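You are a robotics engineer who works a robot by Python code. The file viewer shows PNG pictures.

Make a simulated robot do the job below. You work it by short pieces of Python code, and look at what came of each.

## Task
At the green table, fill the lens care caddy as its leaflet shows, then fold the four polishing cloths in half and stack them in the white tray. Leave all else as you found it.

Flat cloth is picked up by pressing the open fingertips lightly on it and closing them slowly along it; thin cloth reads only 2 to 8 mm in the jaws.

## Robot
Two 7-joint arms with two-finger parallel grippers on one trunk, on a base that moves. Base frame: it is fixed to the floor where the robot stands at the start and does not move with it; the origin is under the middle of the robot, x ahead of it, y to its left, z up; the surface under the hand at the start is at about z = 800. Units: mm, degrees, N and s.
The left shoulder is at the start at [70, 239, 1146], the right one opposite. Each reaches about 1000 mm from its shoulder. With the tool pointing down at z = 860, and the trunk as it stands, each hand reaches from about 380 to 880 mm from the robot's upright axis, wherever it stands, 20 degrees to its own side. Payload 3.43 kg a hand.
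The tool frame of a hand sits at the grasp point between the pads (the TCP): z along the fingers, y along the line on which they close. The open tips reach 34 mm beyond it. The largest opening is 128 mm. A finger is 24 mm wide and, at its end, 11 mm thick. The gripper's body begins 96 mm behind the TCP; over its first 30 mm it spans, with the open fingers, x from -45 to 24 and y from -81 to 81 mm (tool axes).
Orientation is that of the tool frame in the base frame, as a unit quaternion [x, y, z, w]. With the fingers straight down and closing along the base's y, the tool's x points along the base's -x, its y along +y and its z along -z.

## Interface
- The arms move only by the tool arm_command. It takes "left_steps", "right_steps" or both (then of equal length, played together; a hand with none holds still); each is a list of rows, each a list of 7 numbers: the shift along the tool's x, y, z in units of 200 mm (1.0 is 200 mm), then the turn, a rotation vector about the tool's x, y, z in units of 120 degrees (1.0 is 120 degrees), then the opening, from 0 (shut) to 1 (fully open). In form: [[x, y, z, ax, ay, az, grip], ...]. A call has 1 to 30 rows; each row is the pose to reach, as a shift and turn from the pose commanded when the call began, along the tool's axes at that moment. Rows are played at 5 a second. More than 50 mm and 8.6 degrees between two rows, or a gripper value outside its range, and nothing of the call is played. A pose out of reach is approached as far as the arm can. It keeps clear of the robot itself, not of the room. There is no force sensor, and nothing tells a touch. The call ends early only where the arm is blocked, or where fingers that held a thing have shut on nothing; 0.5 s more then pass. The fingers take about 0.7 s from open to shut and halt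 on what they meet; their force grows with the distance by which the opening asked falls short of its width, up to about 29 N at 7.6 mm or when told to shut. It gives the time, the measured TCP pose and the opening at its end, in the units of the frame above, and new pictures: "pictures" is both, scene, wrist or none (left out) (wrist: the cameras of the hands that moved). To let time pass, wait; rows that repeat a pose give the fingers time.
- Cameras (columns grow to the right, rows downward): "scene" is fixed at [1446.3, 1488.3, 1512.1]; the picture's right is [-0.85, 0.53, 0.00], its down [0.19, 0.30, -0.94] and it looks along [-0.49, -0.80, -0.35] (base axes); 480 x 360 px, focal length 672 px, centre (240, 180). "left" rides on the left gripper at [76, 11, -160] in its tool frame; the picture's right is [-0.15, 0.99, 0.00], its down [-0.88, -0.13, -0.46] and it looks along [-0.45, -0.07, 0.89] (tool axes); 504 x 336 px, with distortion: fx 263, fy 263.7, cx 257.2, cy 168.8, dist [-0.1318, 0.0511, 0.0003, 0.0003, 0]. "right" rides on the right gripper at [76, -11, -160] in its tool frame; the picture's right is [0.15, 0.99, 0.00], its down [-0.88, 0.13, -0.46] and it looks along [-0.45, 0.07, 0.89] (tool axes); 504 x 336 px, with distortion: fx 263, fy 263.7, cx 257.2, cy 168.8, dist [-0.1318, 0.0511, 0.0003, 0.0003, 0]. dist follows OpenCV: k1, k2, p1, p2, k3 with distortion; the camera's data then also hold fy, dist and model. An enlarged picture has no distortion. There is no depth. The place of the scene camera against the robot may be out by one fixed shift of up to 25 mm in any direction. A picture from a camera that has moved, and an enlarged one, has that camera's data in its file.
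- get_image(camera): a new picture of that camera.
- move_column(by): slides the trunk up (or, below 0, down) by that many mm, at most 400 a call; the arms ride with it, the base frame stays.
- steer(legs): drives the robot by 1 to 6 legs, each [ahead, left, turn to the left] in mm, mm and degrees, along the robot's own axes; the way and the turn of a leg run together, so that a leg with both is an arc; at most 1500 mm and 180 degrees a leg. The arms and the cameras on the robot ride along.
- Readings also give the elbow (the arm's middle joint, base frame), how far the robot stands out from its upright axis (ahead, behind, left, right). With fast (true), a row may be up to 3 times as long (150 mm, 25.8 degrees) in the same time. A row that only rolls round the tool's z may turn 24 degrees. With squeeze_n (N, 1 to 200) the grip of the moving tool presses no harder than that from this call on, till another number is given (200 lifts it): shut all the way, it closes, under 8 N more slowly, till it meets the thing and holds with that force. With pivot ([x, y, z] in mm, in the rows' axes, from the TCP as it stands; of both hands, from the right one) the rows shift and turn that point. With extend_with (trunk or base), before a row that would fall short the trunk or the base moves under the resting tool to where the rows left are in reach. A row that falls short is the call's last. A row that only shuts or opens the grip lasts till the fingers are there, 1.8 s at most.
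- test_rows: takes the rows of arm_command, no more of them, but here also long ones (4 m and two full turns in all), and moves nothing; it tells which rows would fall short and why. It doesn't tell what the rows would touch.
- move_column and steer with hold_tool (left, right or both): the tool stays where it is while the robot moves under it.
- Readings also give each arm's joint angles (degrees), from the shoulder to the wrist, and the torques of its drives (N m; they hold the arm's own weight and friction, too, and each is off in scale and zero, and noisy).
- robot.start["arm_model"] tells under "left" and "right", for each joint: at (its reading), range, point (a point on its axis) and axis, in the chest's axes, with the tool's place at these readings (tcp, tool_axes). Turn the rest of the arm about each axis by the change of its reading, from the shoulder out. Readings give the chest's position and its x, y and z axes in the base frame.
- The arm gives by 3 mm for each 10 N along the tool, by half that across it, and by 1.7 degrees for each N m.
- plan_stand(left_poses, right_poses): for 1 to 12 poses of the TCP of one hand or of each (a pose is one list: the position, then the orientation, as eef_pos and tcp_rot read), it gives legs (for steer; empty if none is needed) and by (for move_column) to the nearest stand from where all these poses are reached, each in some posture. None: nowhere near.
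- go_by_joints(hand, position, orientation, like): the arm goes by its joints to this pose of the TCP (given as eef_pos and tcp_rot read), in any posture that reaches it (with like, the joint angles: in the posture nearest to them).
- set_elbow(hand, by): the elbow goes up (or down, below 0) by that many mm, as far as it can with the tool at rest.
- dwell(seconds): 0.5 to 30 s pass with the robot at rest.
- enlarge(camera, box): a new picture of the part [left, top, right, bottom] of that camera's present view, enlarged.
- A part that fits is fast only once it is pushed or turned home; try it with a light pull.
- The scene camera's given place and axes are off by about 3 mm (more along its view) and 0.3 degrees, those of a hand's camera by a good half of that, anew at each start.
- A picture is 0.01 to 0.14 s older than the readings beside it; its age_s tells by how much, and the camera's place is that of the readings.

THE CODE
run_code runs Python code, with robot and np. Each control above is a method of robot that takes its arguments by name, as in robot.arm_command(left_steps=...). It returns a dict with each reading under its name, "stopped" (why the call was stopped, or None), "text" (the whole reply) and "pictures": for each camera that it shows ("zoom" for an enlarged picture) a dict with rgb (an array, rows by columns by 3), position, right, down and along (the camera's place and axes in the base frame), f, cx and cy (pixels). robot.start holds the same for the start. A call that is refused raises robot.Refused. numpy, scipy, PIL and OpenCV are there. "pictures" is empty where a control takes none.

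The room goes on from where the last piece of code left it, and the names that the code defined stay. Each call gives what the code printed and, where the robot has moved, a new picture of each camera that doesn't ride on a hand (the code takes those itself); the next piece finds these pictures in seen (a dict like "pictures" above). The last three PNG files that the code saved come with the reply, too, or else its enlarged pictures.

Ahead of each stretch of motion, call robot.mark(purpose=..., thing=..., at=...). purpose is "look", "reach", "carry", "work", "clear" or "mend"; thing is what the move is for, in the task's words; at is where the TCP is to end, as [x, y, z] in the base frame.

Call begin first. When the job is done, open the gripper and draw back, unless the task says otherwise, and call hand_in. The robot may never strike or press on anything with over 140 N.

Request:
begin()

```text
The code runs in /workdir/runs/start0.
time: 0.0
left_eef_pos: [412.5, 320.7, 1060.1]
left_tcp_rot: [0.0, 1.0, 0.0, -0.001]
left_grip_width: 128.0
left_joint angles: [118.0, 65.4, -94.7, 132.2, 112.6, -97.5, 67.7]
left_joint torques: [17.49, -4.95, 4.69, -3.26, 0.09, 0.1, 0.33]
left_elbow: [255.0, 616.0, 1242.0]
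right_eef_pos: [512.5, -100.7, 1011.1]
right_tcp_rot: [0.001, 1.0, -0.001, 0.0]
right_grip_width: 128.0
right_joint angles: [91.8, 29.9, -75.4, 115.4, -81.9, 103.3, -93.3]
right_joint torques: [23.5, 0.12, 9.77, -3.42, 0.24, 0.32, 0.58]
right_elbow: [457.0, -426.0, 1167.0]
trunk travel left (down, up): [-627.0, 313.0]
robot x, y, heading: [-1.8, -3.7, 0.1]
stands out: [560.0, 300.0, 690.0, 500.0]
chest position: [4.2, 1.1, 1146.1]
chest axes: [[1.0, 0.0, -0.0036], [0.0, 1.0, -0.0009], [0.0036, 0.0009, 1.0]]
at 0 s; pictures: scene
```

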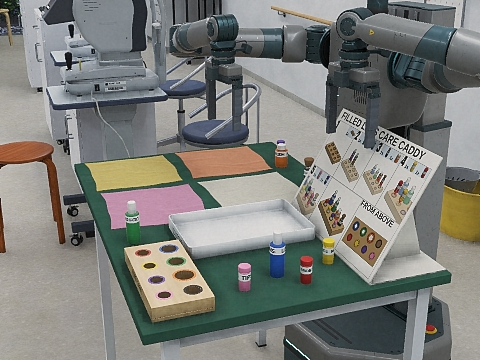

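```python
import json
from PIL import Image
print(robot.start.keys())
print(json.dumps(robot.start['arm_model'])[:3000])
def save(p,name,scale=1):
    im=Image.fromarray(p['rgb'])
    if scale!=1: im=im.resize((im.width*scale,im.height*scale),Image.LANCZOS)
    im.save(name)
z=robot.enlarge(camera='scene',box=[290,100,450,290])
print(z['text'])
p=z['pictures']['zoom']; print(p['rgb'].shape, {k:v for k,v in p.items() if k!='rgb'})
save(p,'z1.png')
L=robot.get_image(camera='left');R=robot.get_image(camera='right')
print(L['text'])
print({k:v for k,v in L['pictures']['left'].items() if k!='rgb'})
save(L['pictures']['left'],'l.png',2);save(R['pictures']['right'],'r.png',2)
```

```text
dict_keys(['stopped', 'text', 'time', 'left_eef_pos', 'left_tcp_rot', 'left_grip_width', 'left_joint angles', 'left_joint torques', 'left_elbow', 'right_eef_pos', 'right_tcp_rot', 'right_grip_width', 'right_joint angles', 'right_joint torques', 'right_elbow', 'trunk travel left (down, up)', 'robot x, y, heading', 'stands out', 'chest position', 'chest axes', 'pictures', 'arm_model'])
{"left": {"at": [118.0, 65.43, -94.67, 132.16, 112.55, -97.52, 67.71], "range": [[-66.0, 170.0], [-23.0, 147.0], [-147.0, 147.0], [2.0, 144.0], [-164.0, 164.0], [-115.0, 115.0], [-172.0, 172.0]], "point": [[65.8, 162.2, 0.8], [65.8, 238.4, 0.8], [112.9, 355.2, 26.2], [250.1, 614.4, 97.0], [317.7, 528.4, 123.8], [403.5, 318.4, 153.9], [403.8, 318.5, 98.9]], "axis": [[0.0, -1.0, -0.0009], [-0.4727, -0.0008, 0.8812], [-0.3664, -0.9093, -0.1974], [0.4059, 0.0347, -0.9133], [-0.3748, 0.9177, -0.1317], [-0.9255, -0.3788, -0.0057], [-0.0055, -0.0015, 1.0]], "slides": [false, false, false, false, false, false, false], "tcp": [404.8, 318.7, -82.1], "tool_axes": [[-1.0, 0.0005, -0.0055], [0.0005, 1.0, 0.0015], [0.0055, 0.0015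, -1.0]]}, "right": {"at": [91.84, 29.9, -75.37, 115.36, -81.9, 103.31, -93.34], "range": [[-66.0, 170.0], [-23.0, 147.0], [-147.0, 147.0], [2.0, 144.0], [-164.0, 164.0], [-115.0, 115.0], [-172.0, 172.0]], "point": [[65.8, -164.4, 0.4], [65.8, -240.5, 0.4], [177.2, -304.6, 4.3], [452.4, -426.7, 22.3], [490.6, -325.1, 51.9], [503.6, -102.8, 104.8], [503.9, -102.7, 49.8]], "axis": [[0.0, -1.0, -0.0009], [0.0357, 0.0009, -0.9994], [0.8663, -0.4986, 0.0305], [-0.1604, -0.2198, 0.9623], [0.0565, 0.9712, 0.2313], [-0.9982, 0.0596, -0.0064], [0.0064, 0.0007, -1.0]], "slides": [false, false, false, false, false, false, false], "tcp": [505.1, -102.6, -131.2], "tool_axes": [[-1.0, 0.0014, -0.0064], [0.0014, 1.0, 0.0007], [0.0064, 0.0007, -1.0]]}}
1.89 times; it has an f, cx and cy of its own
(360, 480, 3) {'position': array([1446.3, 1488.3, 1512.1]), 'right': array([-0.8504,  0.5261,  0.    ]), 'down': array([ 0.1862,  0.301 , -0.9353]), 'along': array([-0.4921, -0.7954, -0.3539]), 'f': 1272.8, 'cx': 25.3, 'cy': 151.6, 'age_s': 0.037}
taken
{'position': array([ 337.2,  332.3, 1219.8]), 'right': array([ 1.479e-01,  9.890e-01, -1.000e-04]), 'down': array([ 0.8816, -0.1318,  0.4533]), 'along': array([ 0.4483, -0.0672, -0.8914]), 'f': 263.0, 'cx': 257.2, 'cy': 168.8, 'fy': 263.7, 'dist': array([-0.1318,  0.0511,  0.0003,  0.0003,  0.    ]), 'model': 'radial', 'age_s': 0.026}
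at 0 s; pictures: z1.png, l.png, r.png
```

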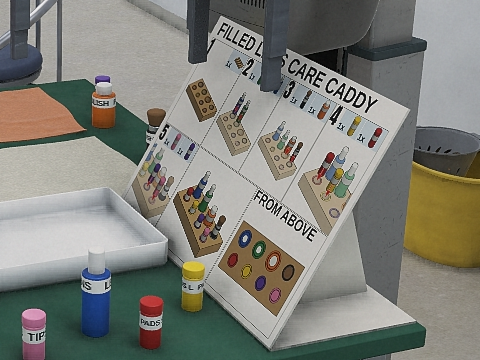

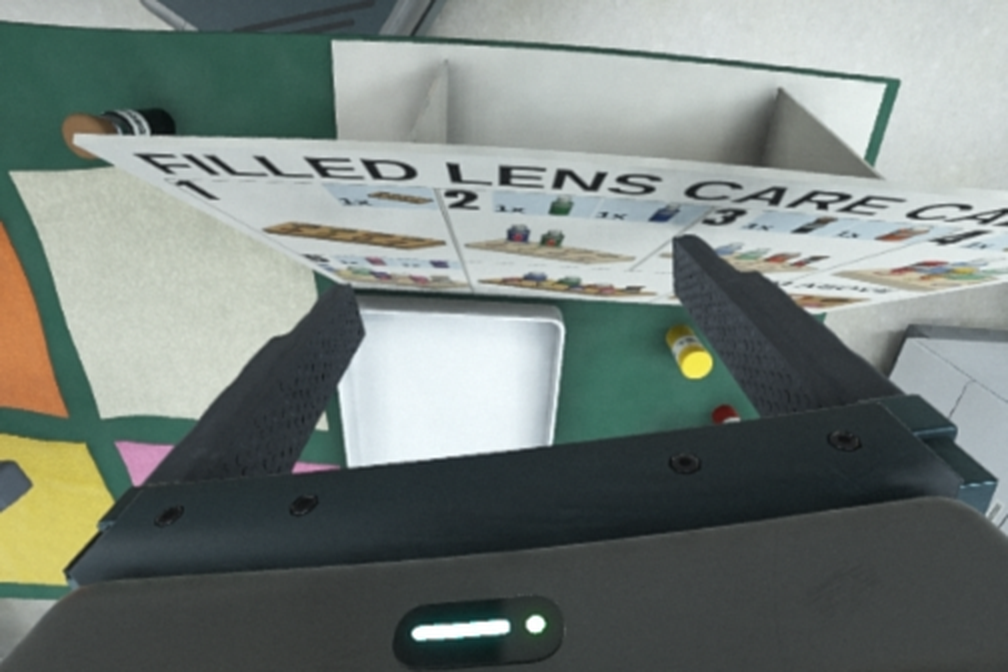

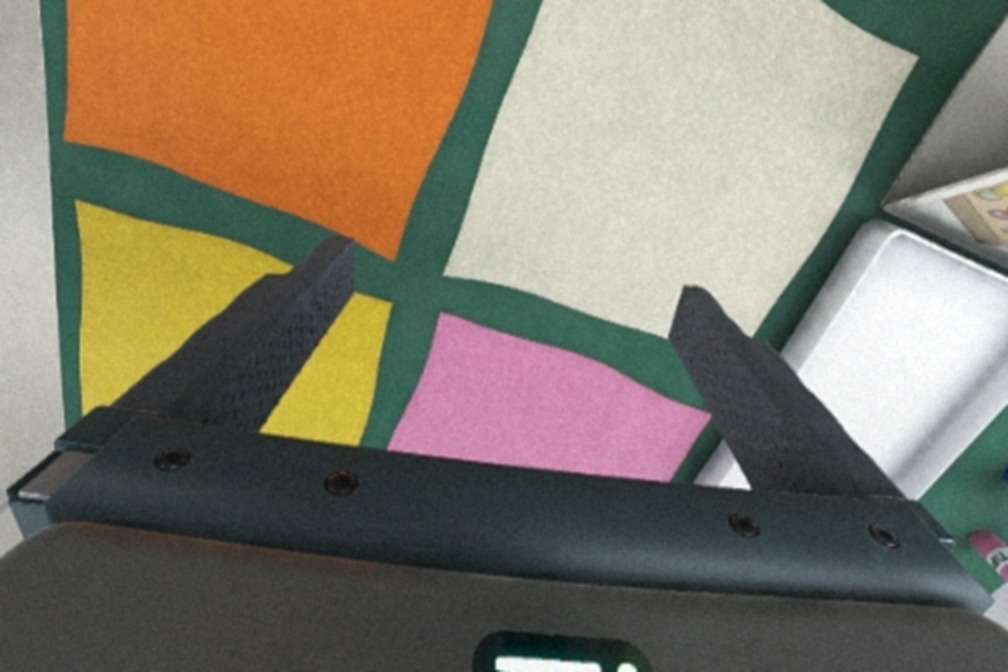

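```python
def zoom(cam,box,name,scale=2):
    z=robot.enlarge(camera=cam,box=box); p=z['pictures']['zoom']; save(p,name,scale); return p
a=zoom('scene',[310,105,390,185],'z1.png',3)
b=zoom('scene',[355,130,445,225],'z2.png',3)
c=zoom('scene',[295,160,375,240],'z3.png',3)
```

```text
at 0 s; pictures: z1.png, z2.png, z3.png
```

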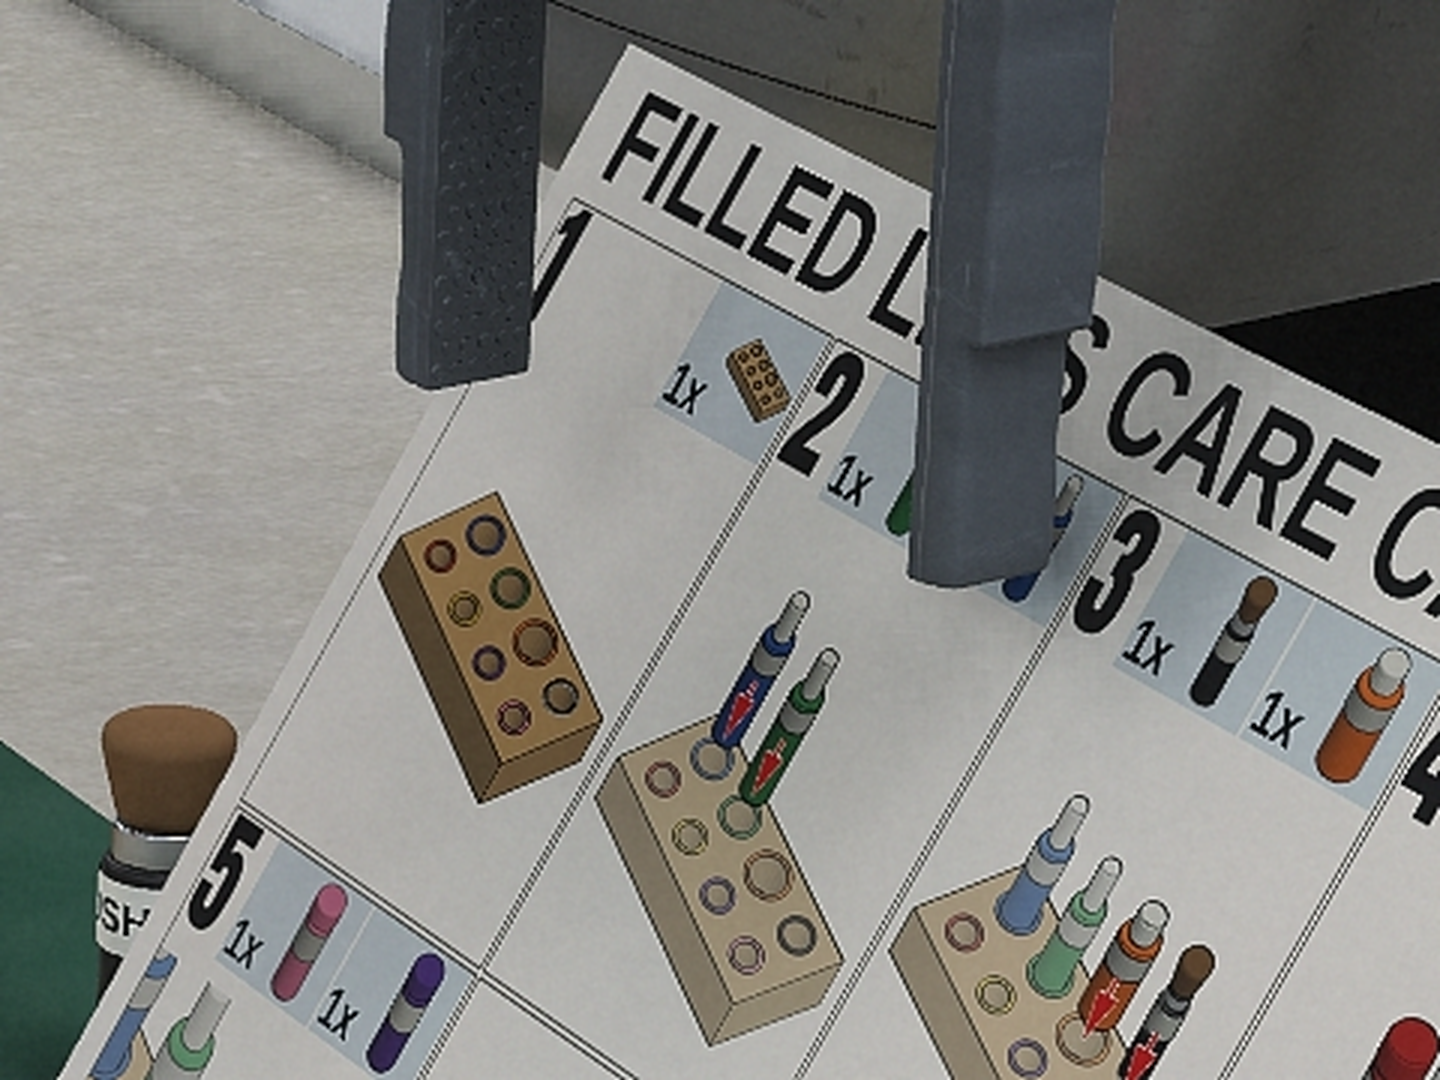

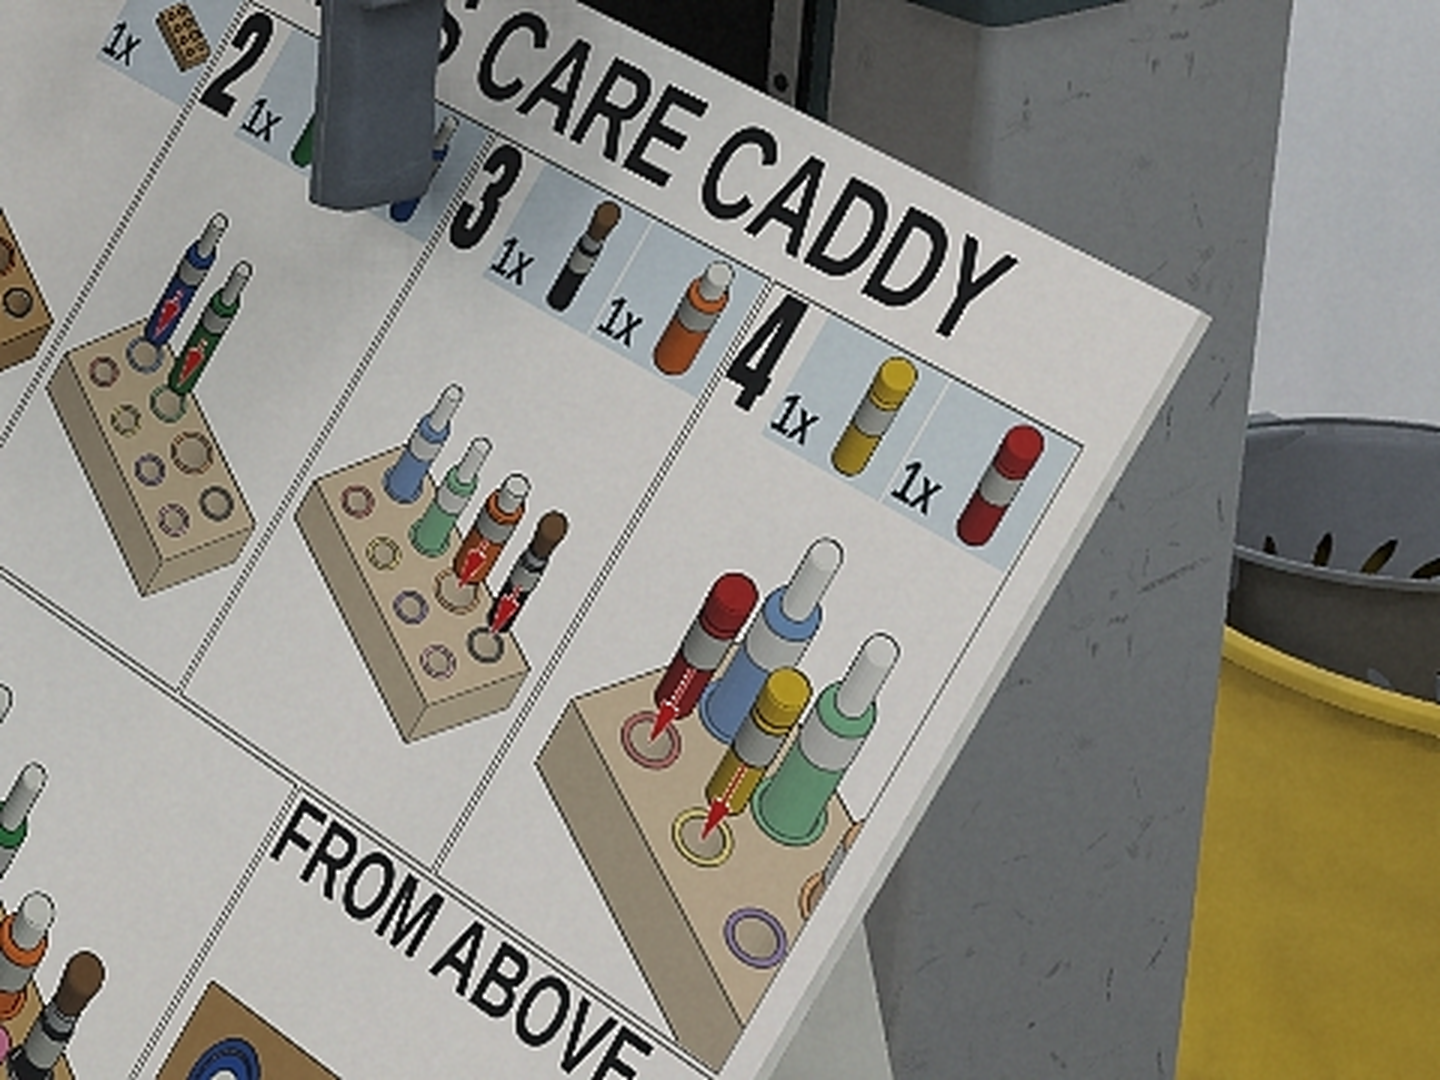

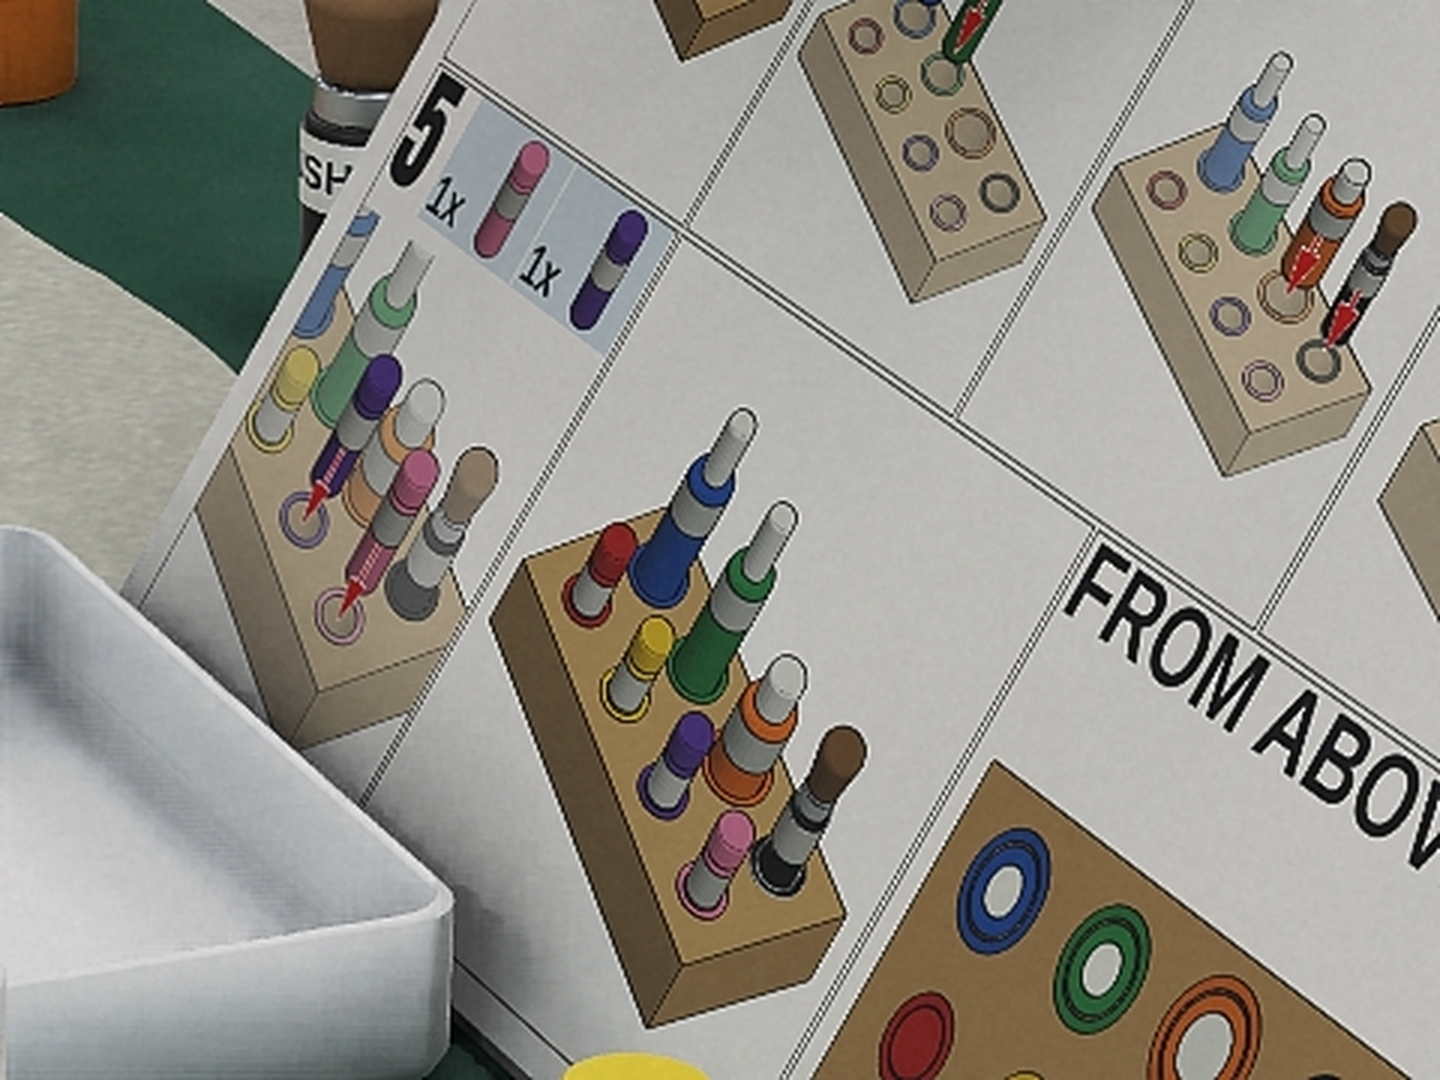

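```python
a=zoom('scene',[330,200,410,275],'z1.png',3)
zc=zoom('scene',[115,230,225,330],'z2.png',3)
zb=zoom('scene',[225,220,345,305],'z3.png',3)
```

```text
at 0 s; pictures: z1.png, z2.png, z3.png
```

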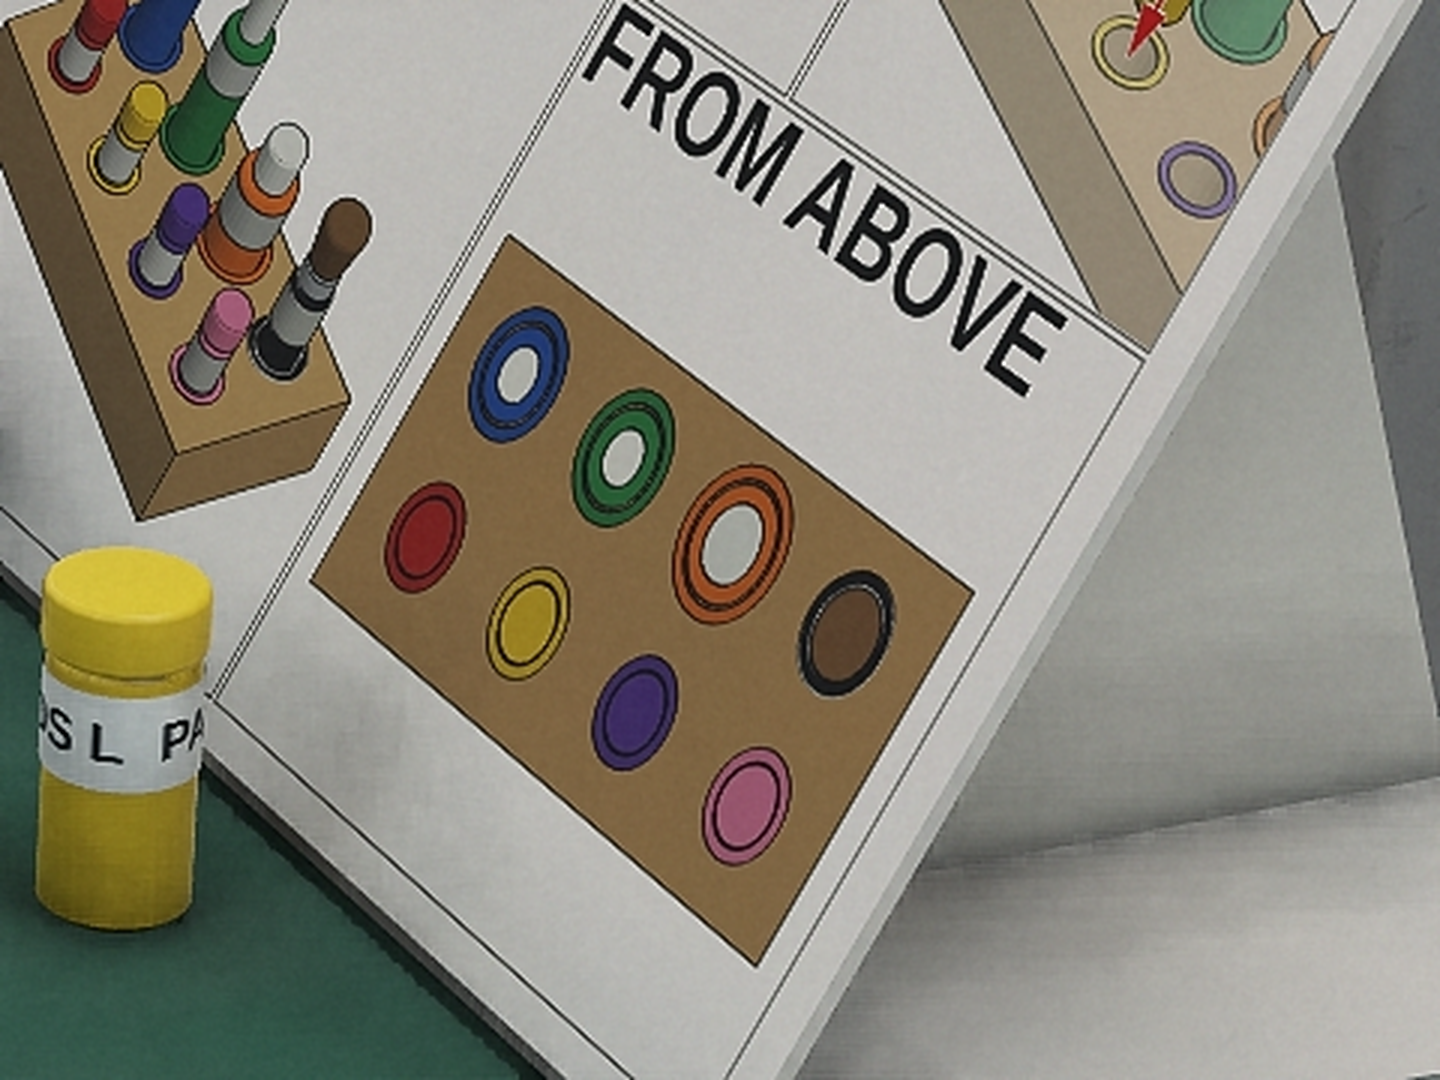

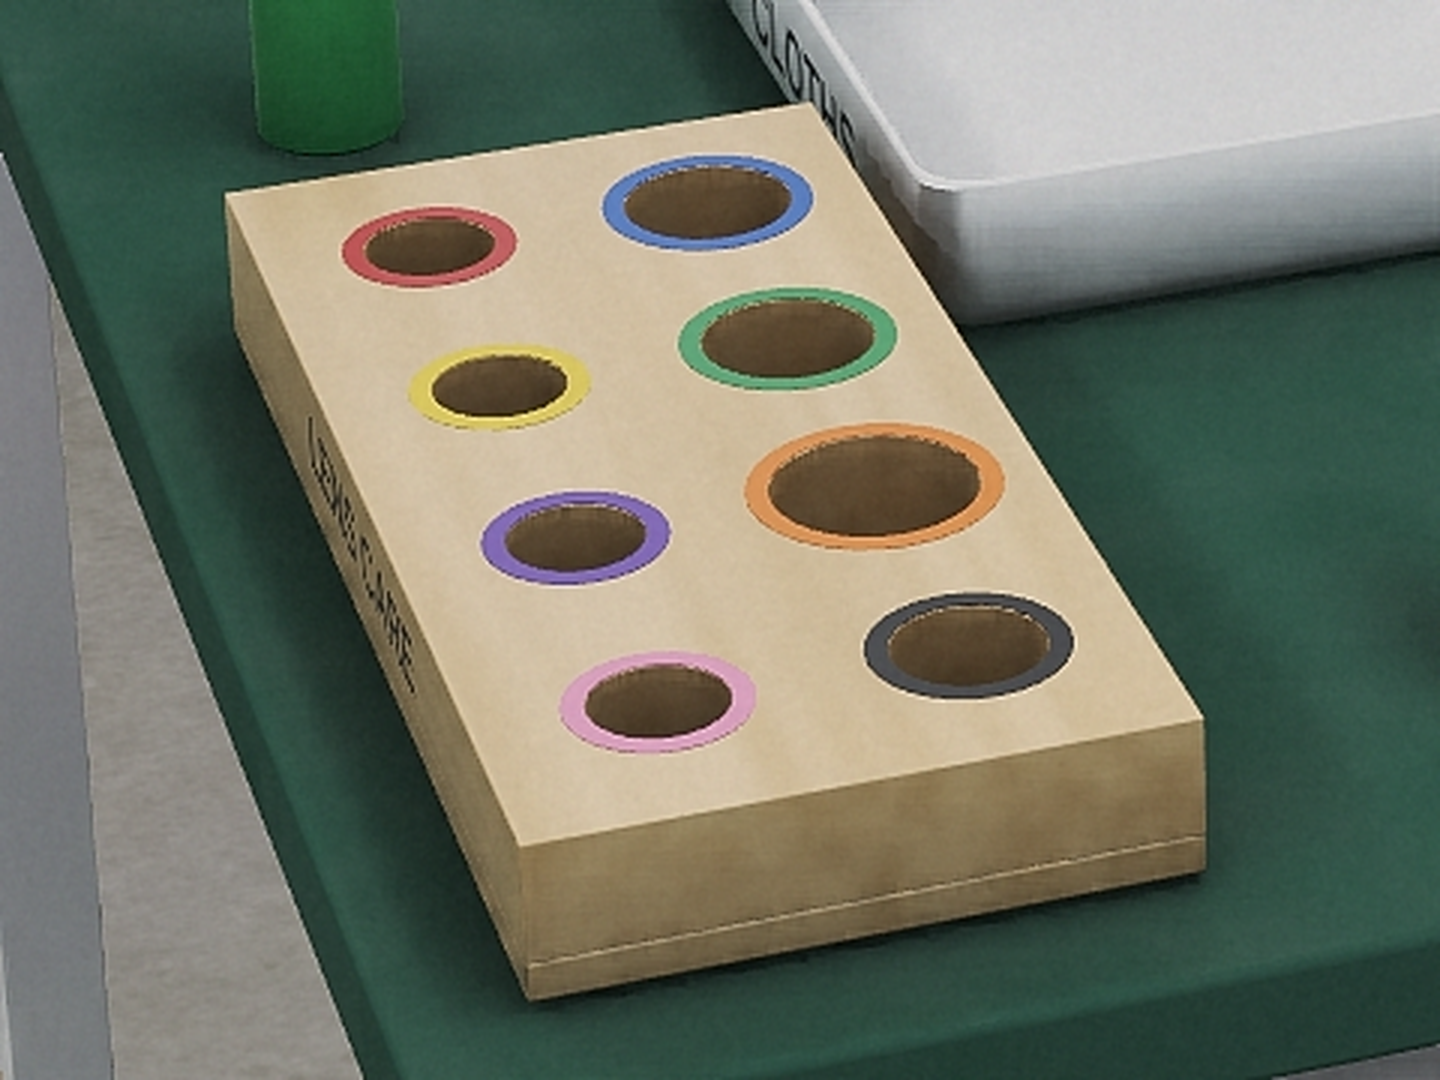

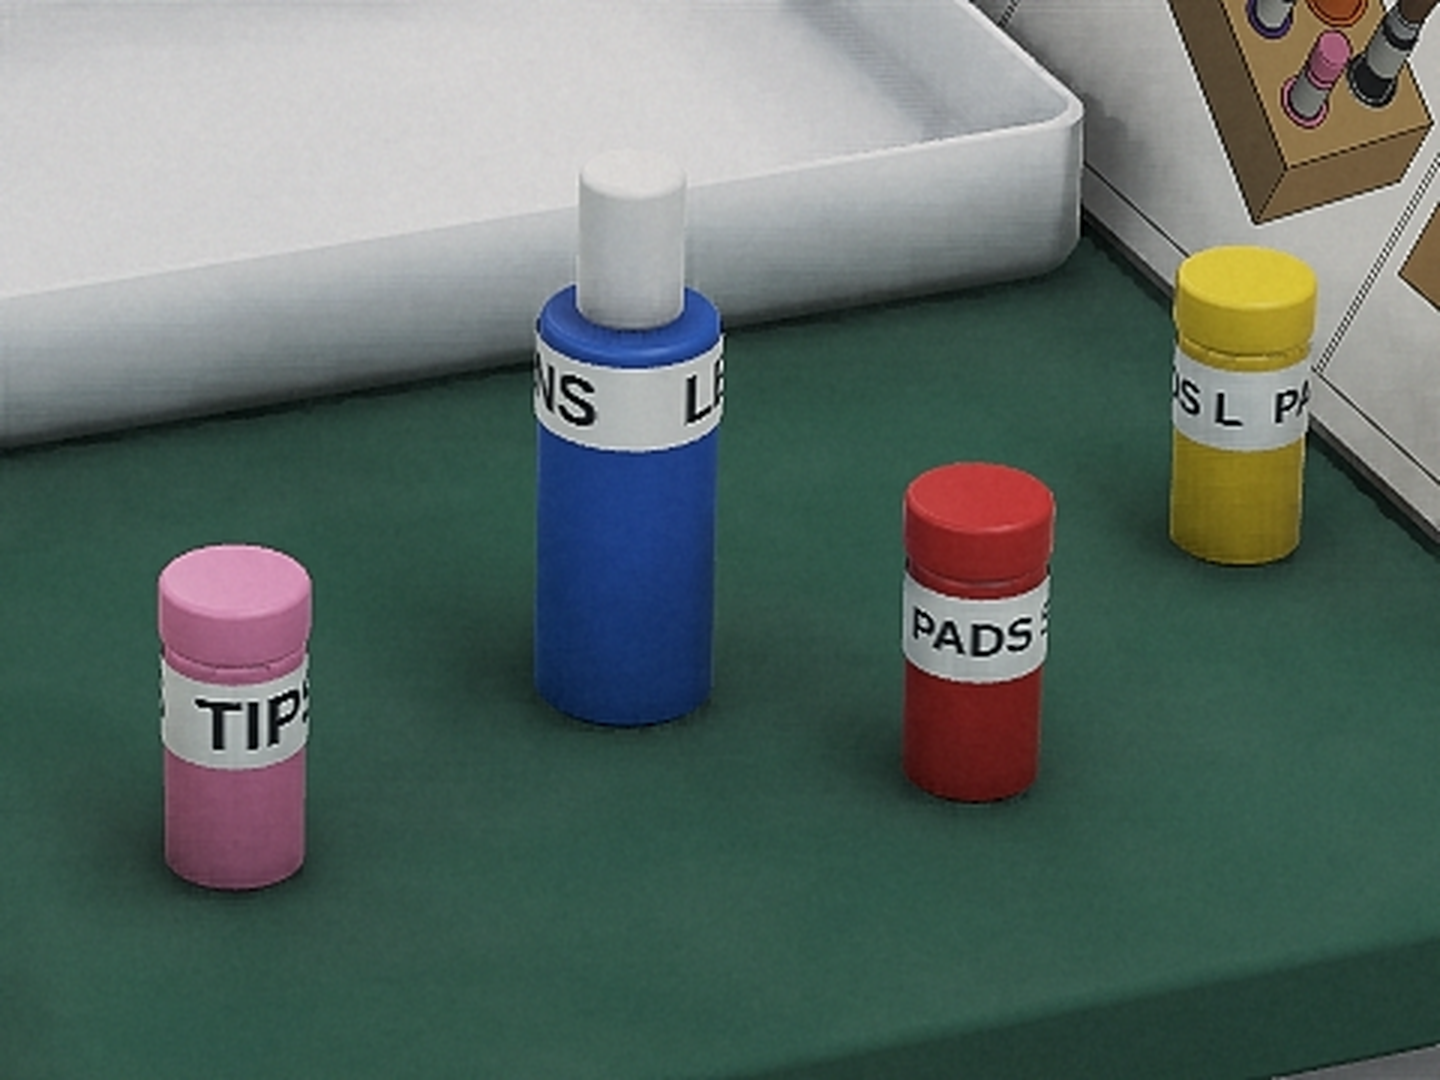

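```python
zo=zoom('scene',[250,125,330,185],'z1.png',3)
zg=zoom('scene',[70,130,210,255],'z2.png',3)
zt=zoom('scene',[160,135,330,265],'z3.png',3)
```

```text
at 0 s; pictures: z1.png, z2.png, z3.png
```

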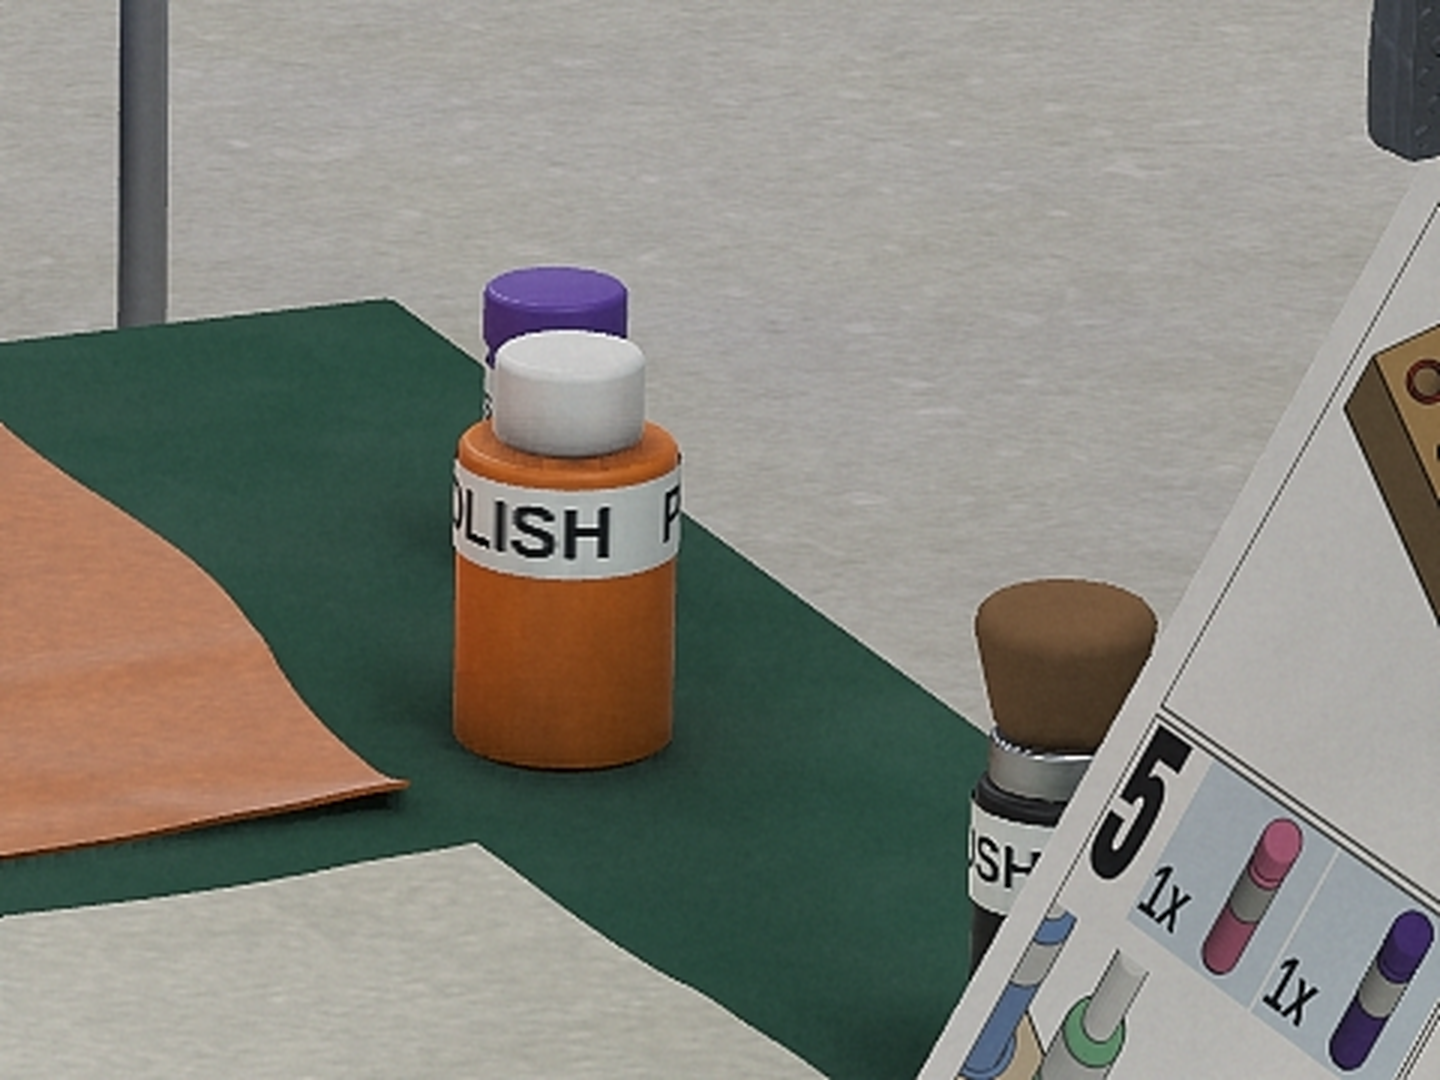

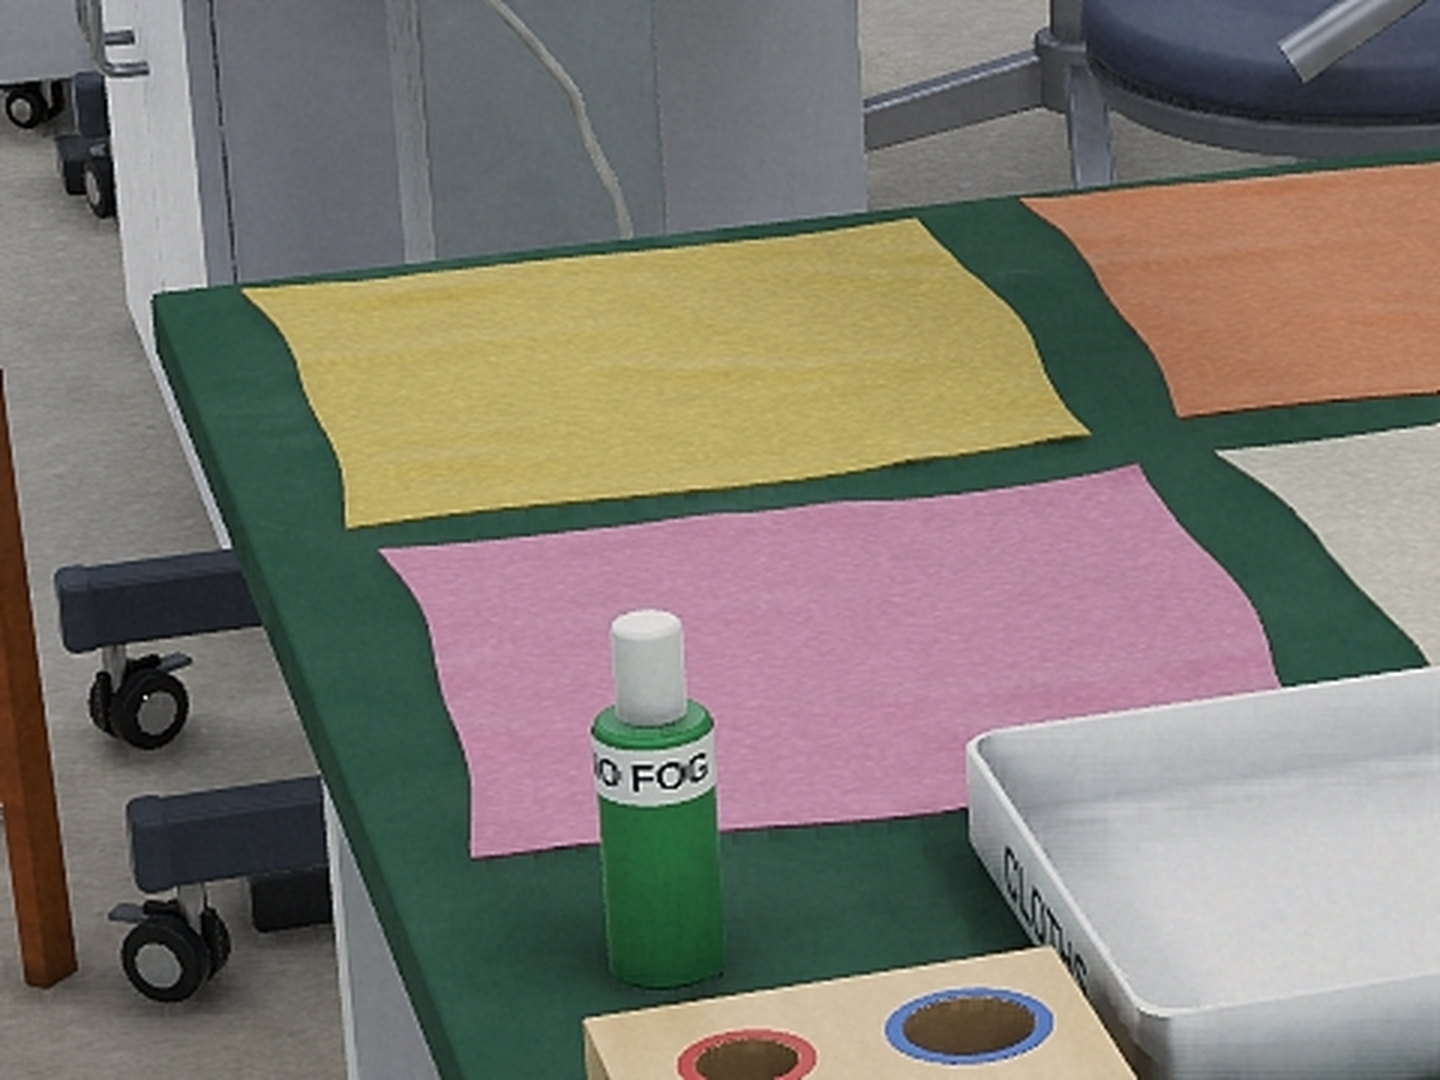

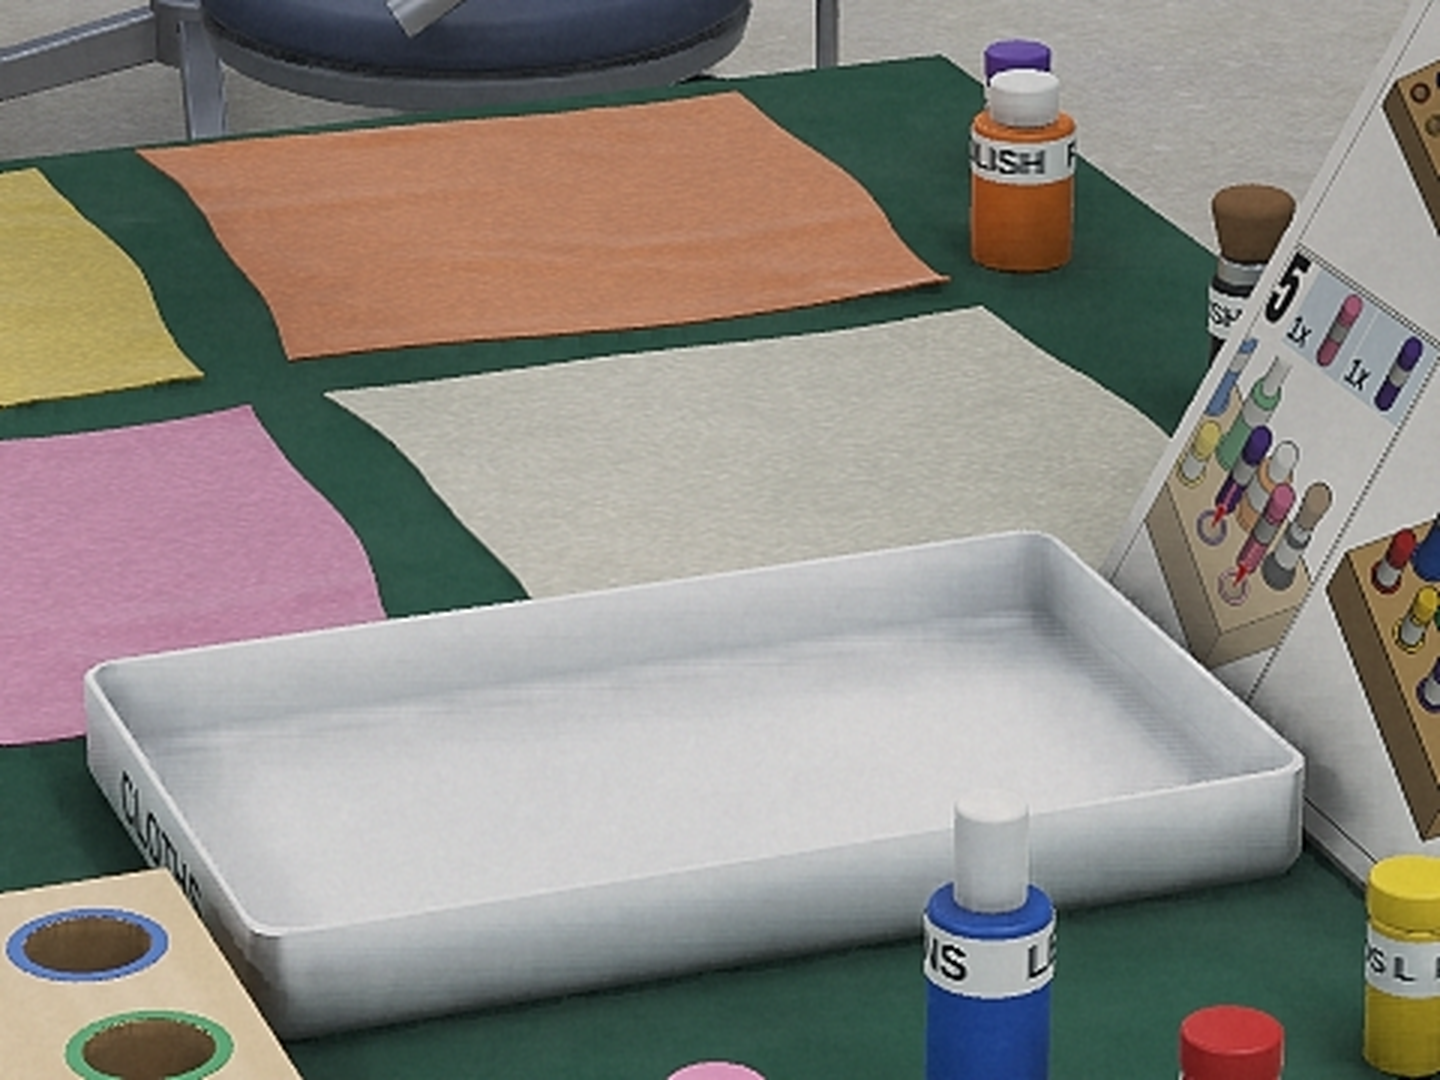

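```python
import cv2
from scipy.spatial.transform import Rotation as Rot, Slerp
from scipy.optimize import least_squares
np.set_printoptions(precision=1,suppress=True,linewidth=160)
SH=np.zeros(3)
def is_scene(p): return abs(p['position'][0]-1446.3)<1 and abs(p['position'][1]-1488.3)<1
def campos(p): return np.array(p['position'])+(SH if is_scene(p) else 0)
def ray(p,u,v,s=1):
    u=u/s;v=v/s
    if 'dist' in p and p['dist'] is not None and np.any(p['dist']):
        K=np.array([[p['f'],0,p['cx']],[0,p.get('fy',p['f']),p['cy']],[0,0,1]])
        x,y=cv2.undistortPointsIter(np.array([[[u,v]]],float),K,np.array(p['dist'],float),None,None,(3,100,1e-9))[0,0]
    else:
        x=(u-p['cx'])/p['f'];y=(v-p['cy'])/p.get('fy',p['f'])
    d=x*np.array(p['right'])+y*np.array(p['down'])+np.array(p['along'])
    return campos(p),d/np.linalg.norm(d)
def onz(p,u,v,z,s=1):
    o,d=ray(p,u,v,s); return o+d*(z-o[2])/d[2]
def proj(p,P,s=1):
    P=np.atleast_2d(P)-campos(p)
    x=P@p['right'];y=P@p['down'];w=P@p['along'];x=x/w;y=y/w
    if 'dist' in p and p['dist'] is not None and np.any(p['dist']):
        k1,k2,p1,p2,k3=p['dist'];r2=x*x+y*y;k=1+k1*r2+k2*r2**2+k3*r2**3
        x,y=x*k+2*p1*x*y+p2*(r2+2*x*x),y*k+p1*(r2+2*y*y)+2*p2*x*y
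    return np.squeeze(np.stack([x*p['f']+p['cx'],y*p.get('fy',p['f'])+p['cy']],-1)*s)
def tri(rays):
    A=np.zeros((3,3));b=np.zeros(3)
    for o,d in rays:
        M=np.eye(3)-np.outer(d,d);A+=M;b+=M@o
    X=np.linalg.solve(A,b)
    return X,[round(float(np.linalg.norm(np.cross(X-o,d))),1) for o,d in rays]
L0=L['pictures']['left'];R0=R['pictures']['right']
pts={'or_c':((394,261),(68,417),(290,359)),'cr_c':((443,274),(101,419),(325,394)),'pk_c':((441,312),(115,442),(250,405)),'ye_c':((392,302),(82,442),(204,376))}
for k,(r,l,s) in pts.items():
    X,e=tri([ray(R0,*r,2),ray(L0,*l,2)])
    print(k,X,e,'scene',onz(zt,*s,X[2],3), tri([ray(R0,*r,2),ray(zt,*s,3)]))
print(onz(R0,64,140,800,2),onz(zt,136,152,800,3))
print(onz(L0,10,171,800,2),onz(zt,982,306,800,3))
# enlarged hand views
zl=zoom('left',[0,0,252,168],'z1.png',2);print(zl['rgb'].shape,{k:v for k,v in zl.items() if k!='rgb'})
zl2=zoom('left',[0,150,200,320],'z2.png',2)
zr=zoom('right',[130,80,290,190],'z3.png',2)
```

```text
or_c [ 573.1 -181.9  798.6] [1.0, 1.0] scene [ 566.4 -202.5  798.6] (array([ 574.1, -182.3,  805.5]), [2.8, 2.8])
cr_c [ 579.1 -144.4  799.2] [0.0, 0.0] scene [ 573.3 -163.1  799.2] (array([ 579.4, -145.6,  805.1]), [2.9, 2.9])
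pk_c [ 609.3 -143.2  800.4] [0.5, 0.5] scene [ 602.6 -164.7  800.4] (array([ 609.7, -144.4,  807.1]), [3.2, 3.2])
ye_c [ 604.9 -181.4  801.3] [1.4, 1.4] scene [ 604.2 -197.1  801.3] (array([ 607.9, -182.8,  805. ]), [3.5, 3.5])
[ 513.8 -424.9  800. ] [ 509.2 -441.9  800. ]
[332.5 -91.9 800. ] [ 322.5 -113.4  800. ]
(332, 504, 3) {'position': array([ 337.2,  332.3, 1219.8]), 'right': array([ 0.1,  1. , -0. ]), 'down': array([ 0.9, -0.1,  0.5]), 'along': array([ 0.4, -0.1, -0.9]), 'f': 478.2, 'cx': 512.0, 'cy': 333.1, 'age_s': 0.026}
at 0 s; pictures: z1.png, z2.png, z3.png
```

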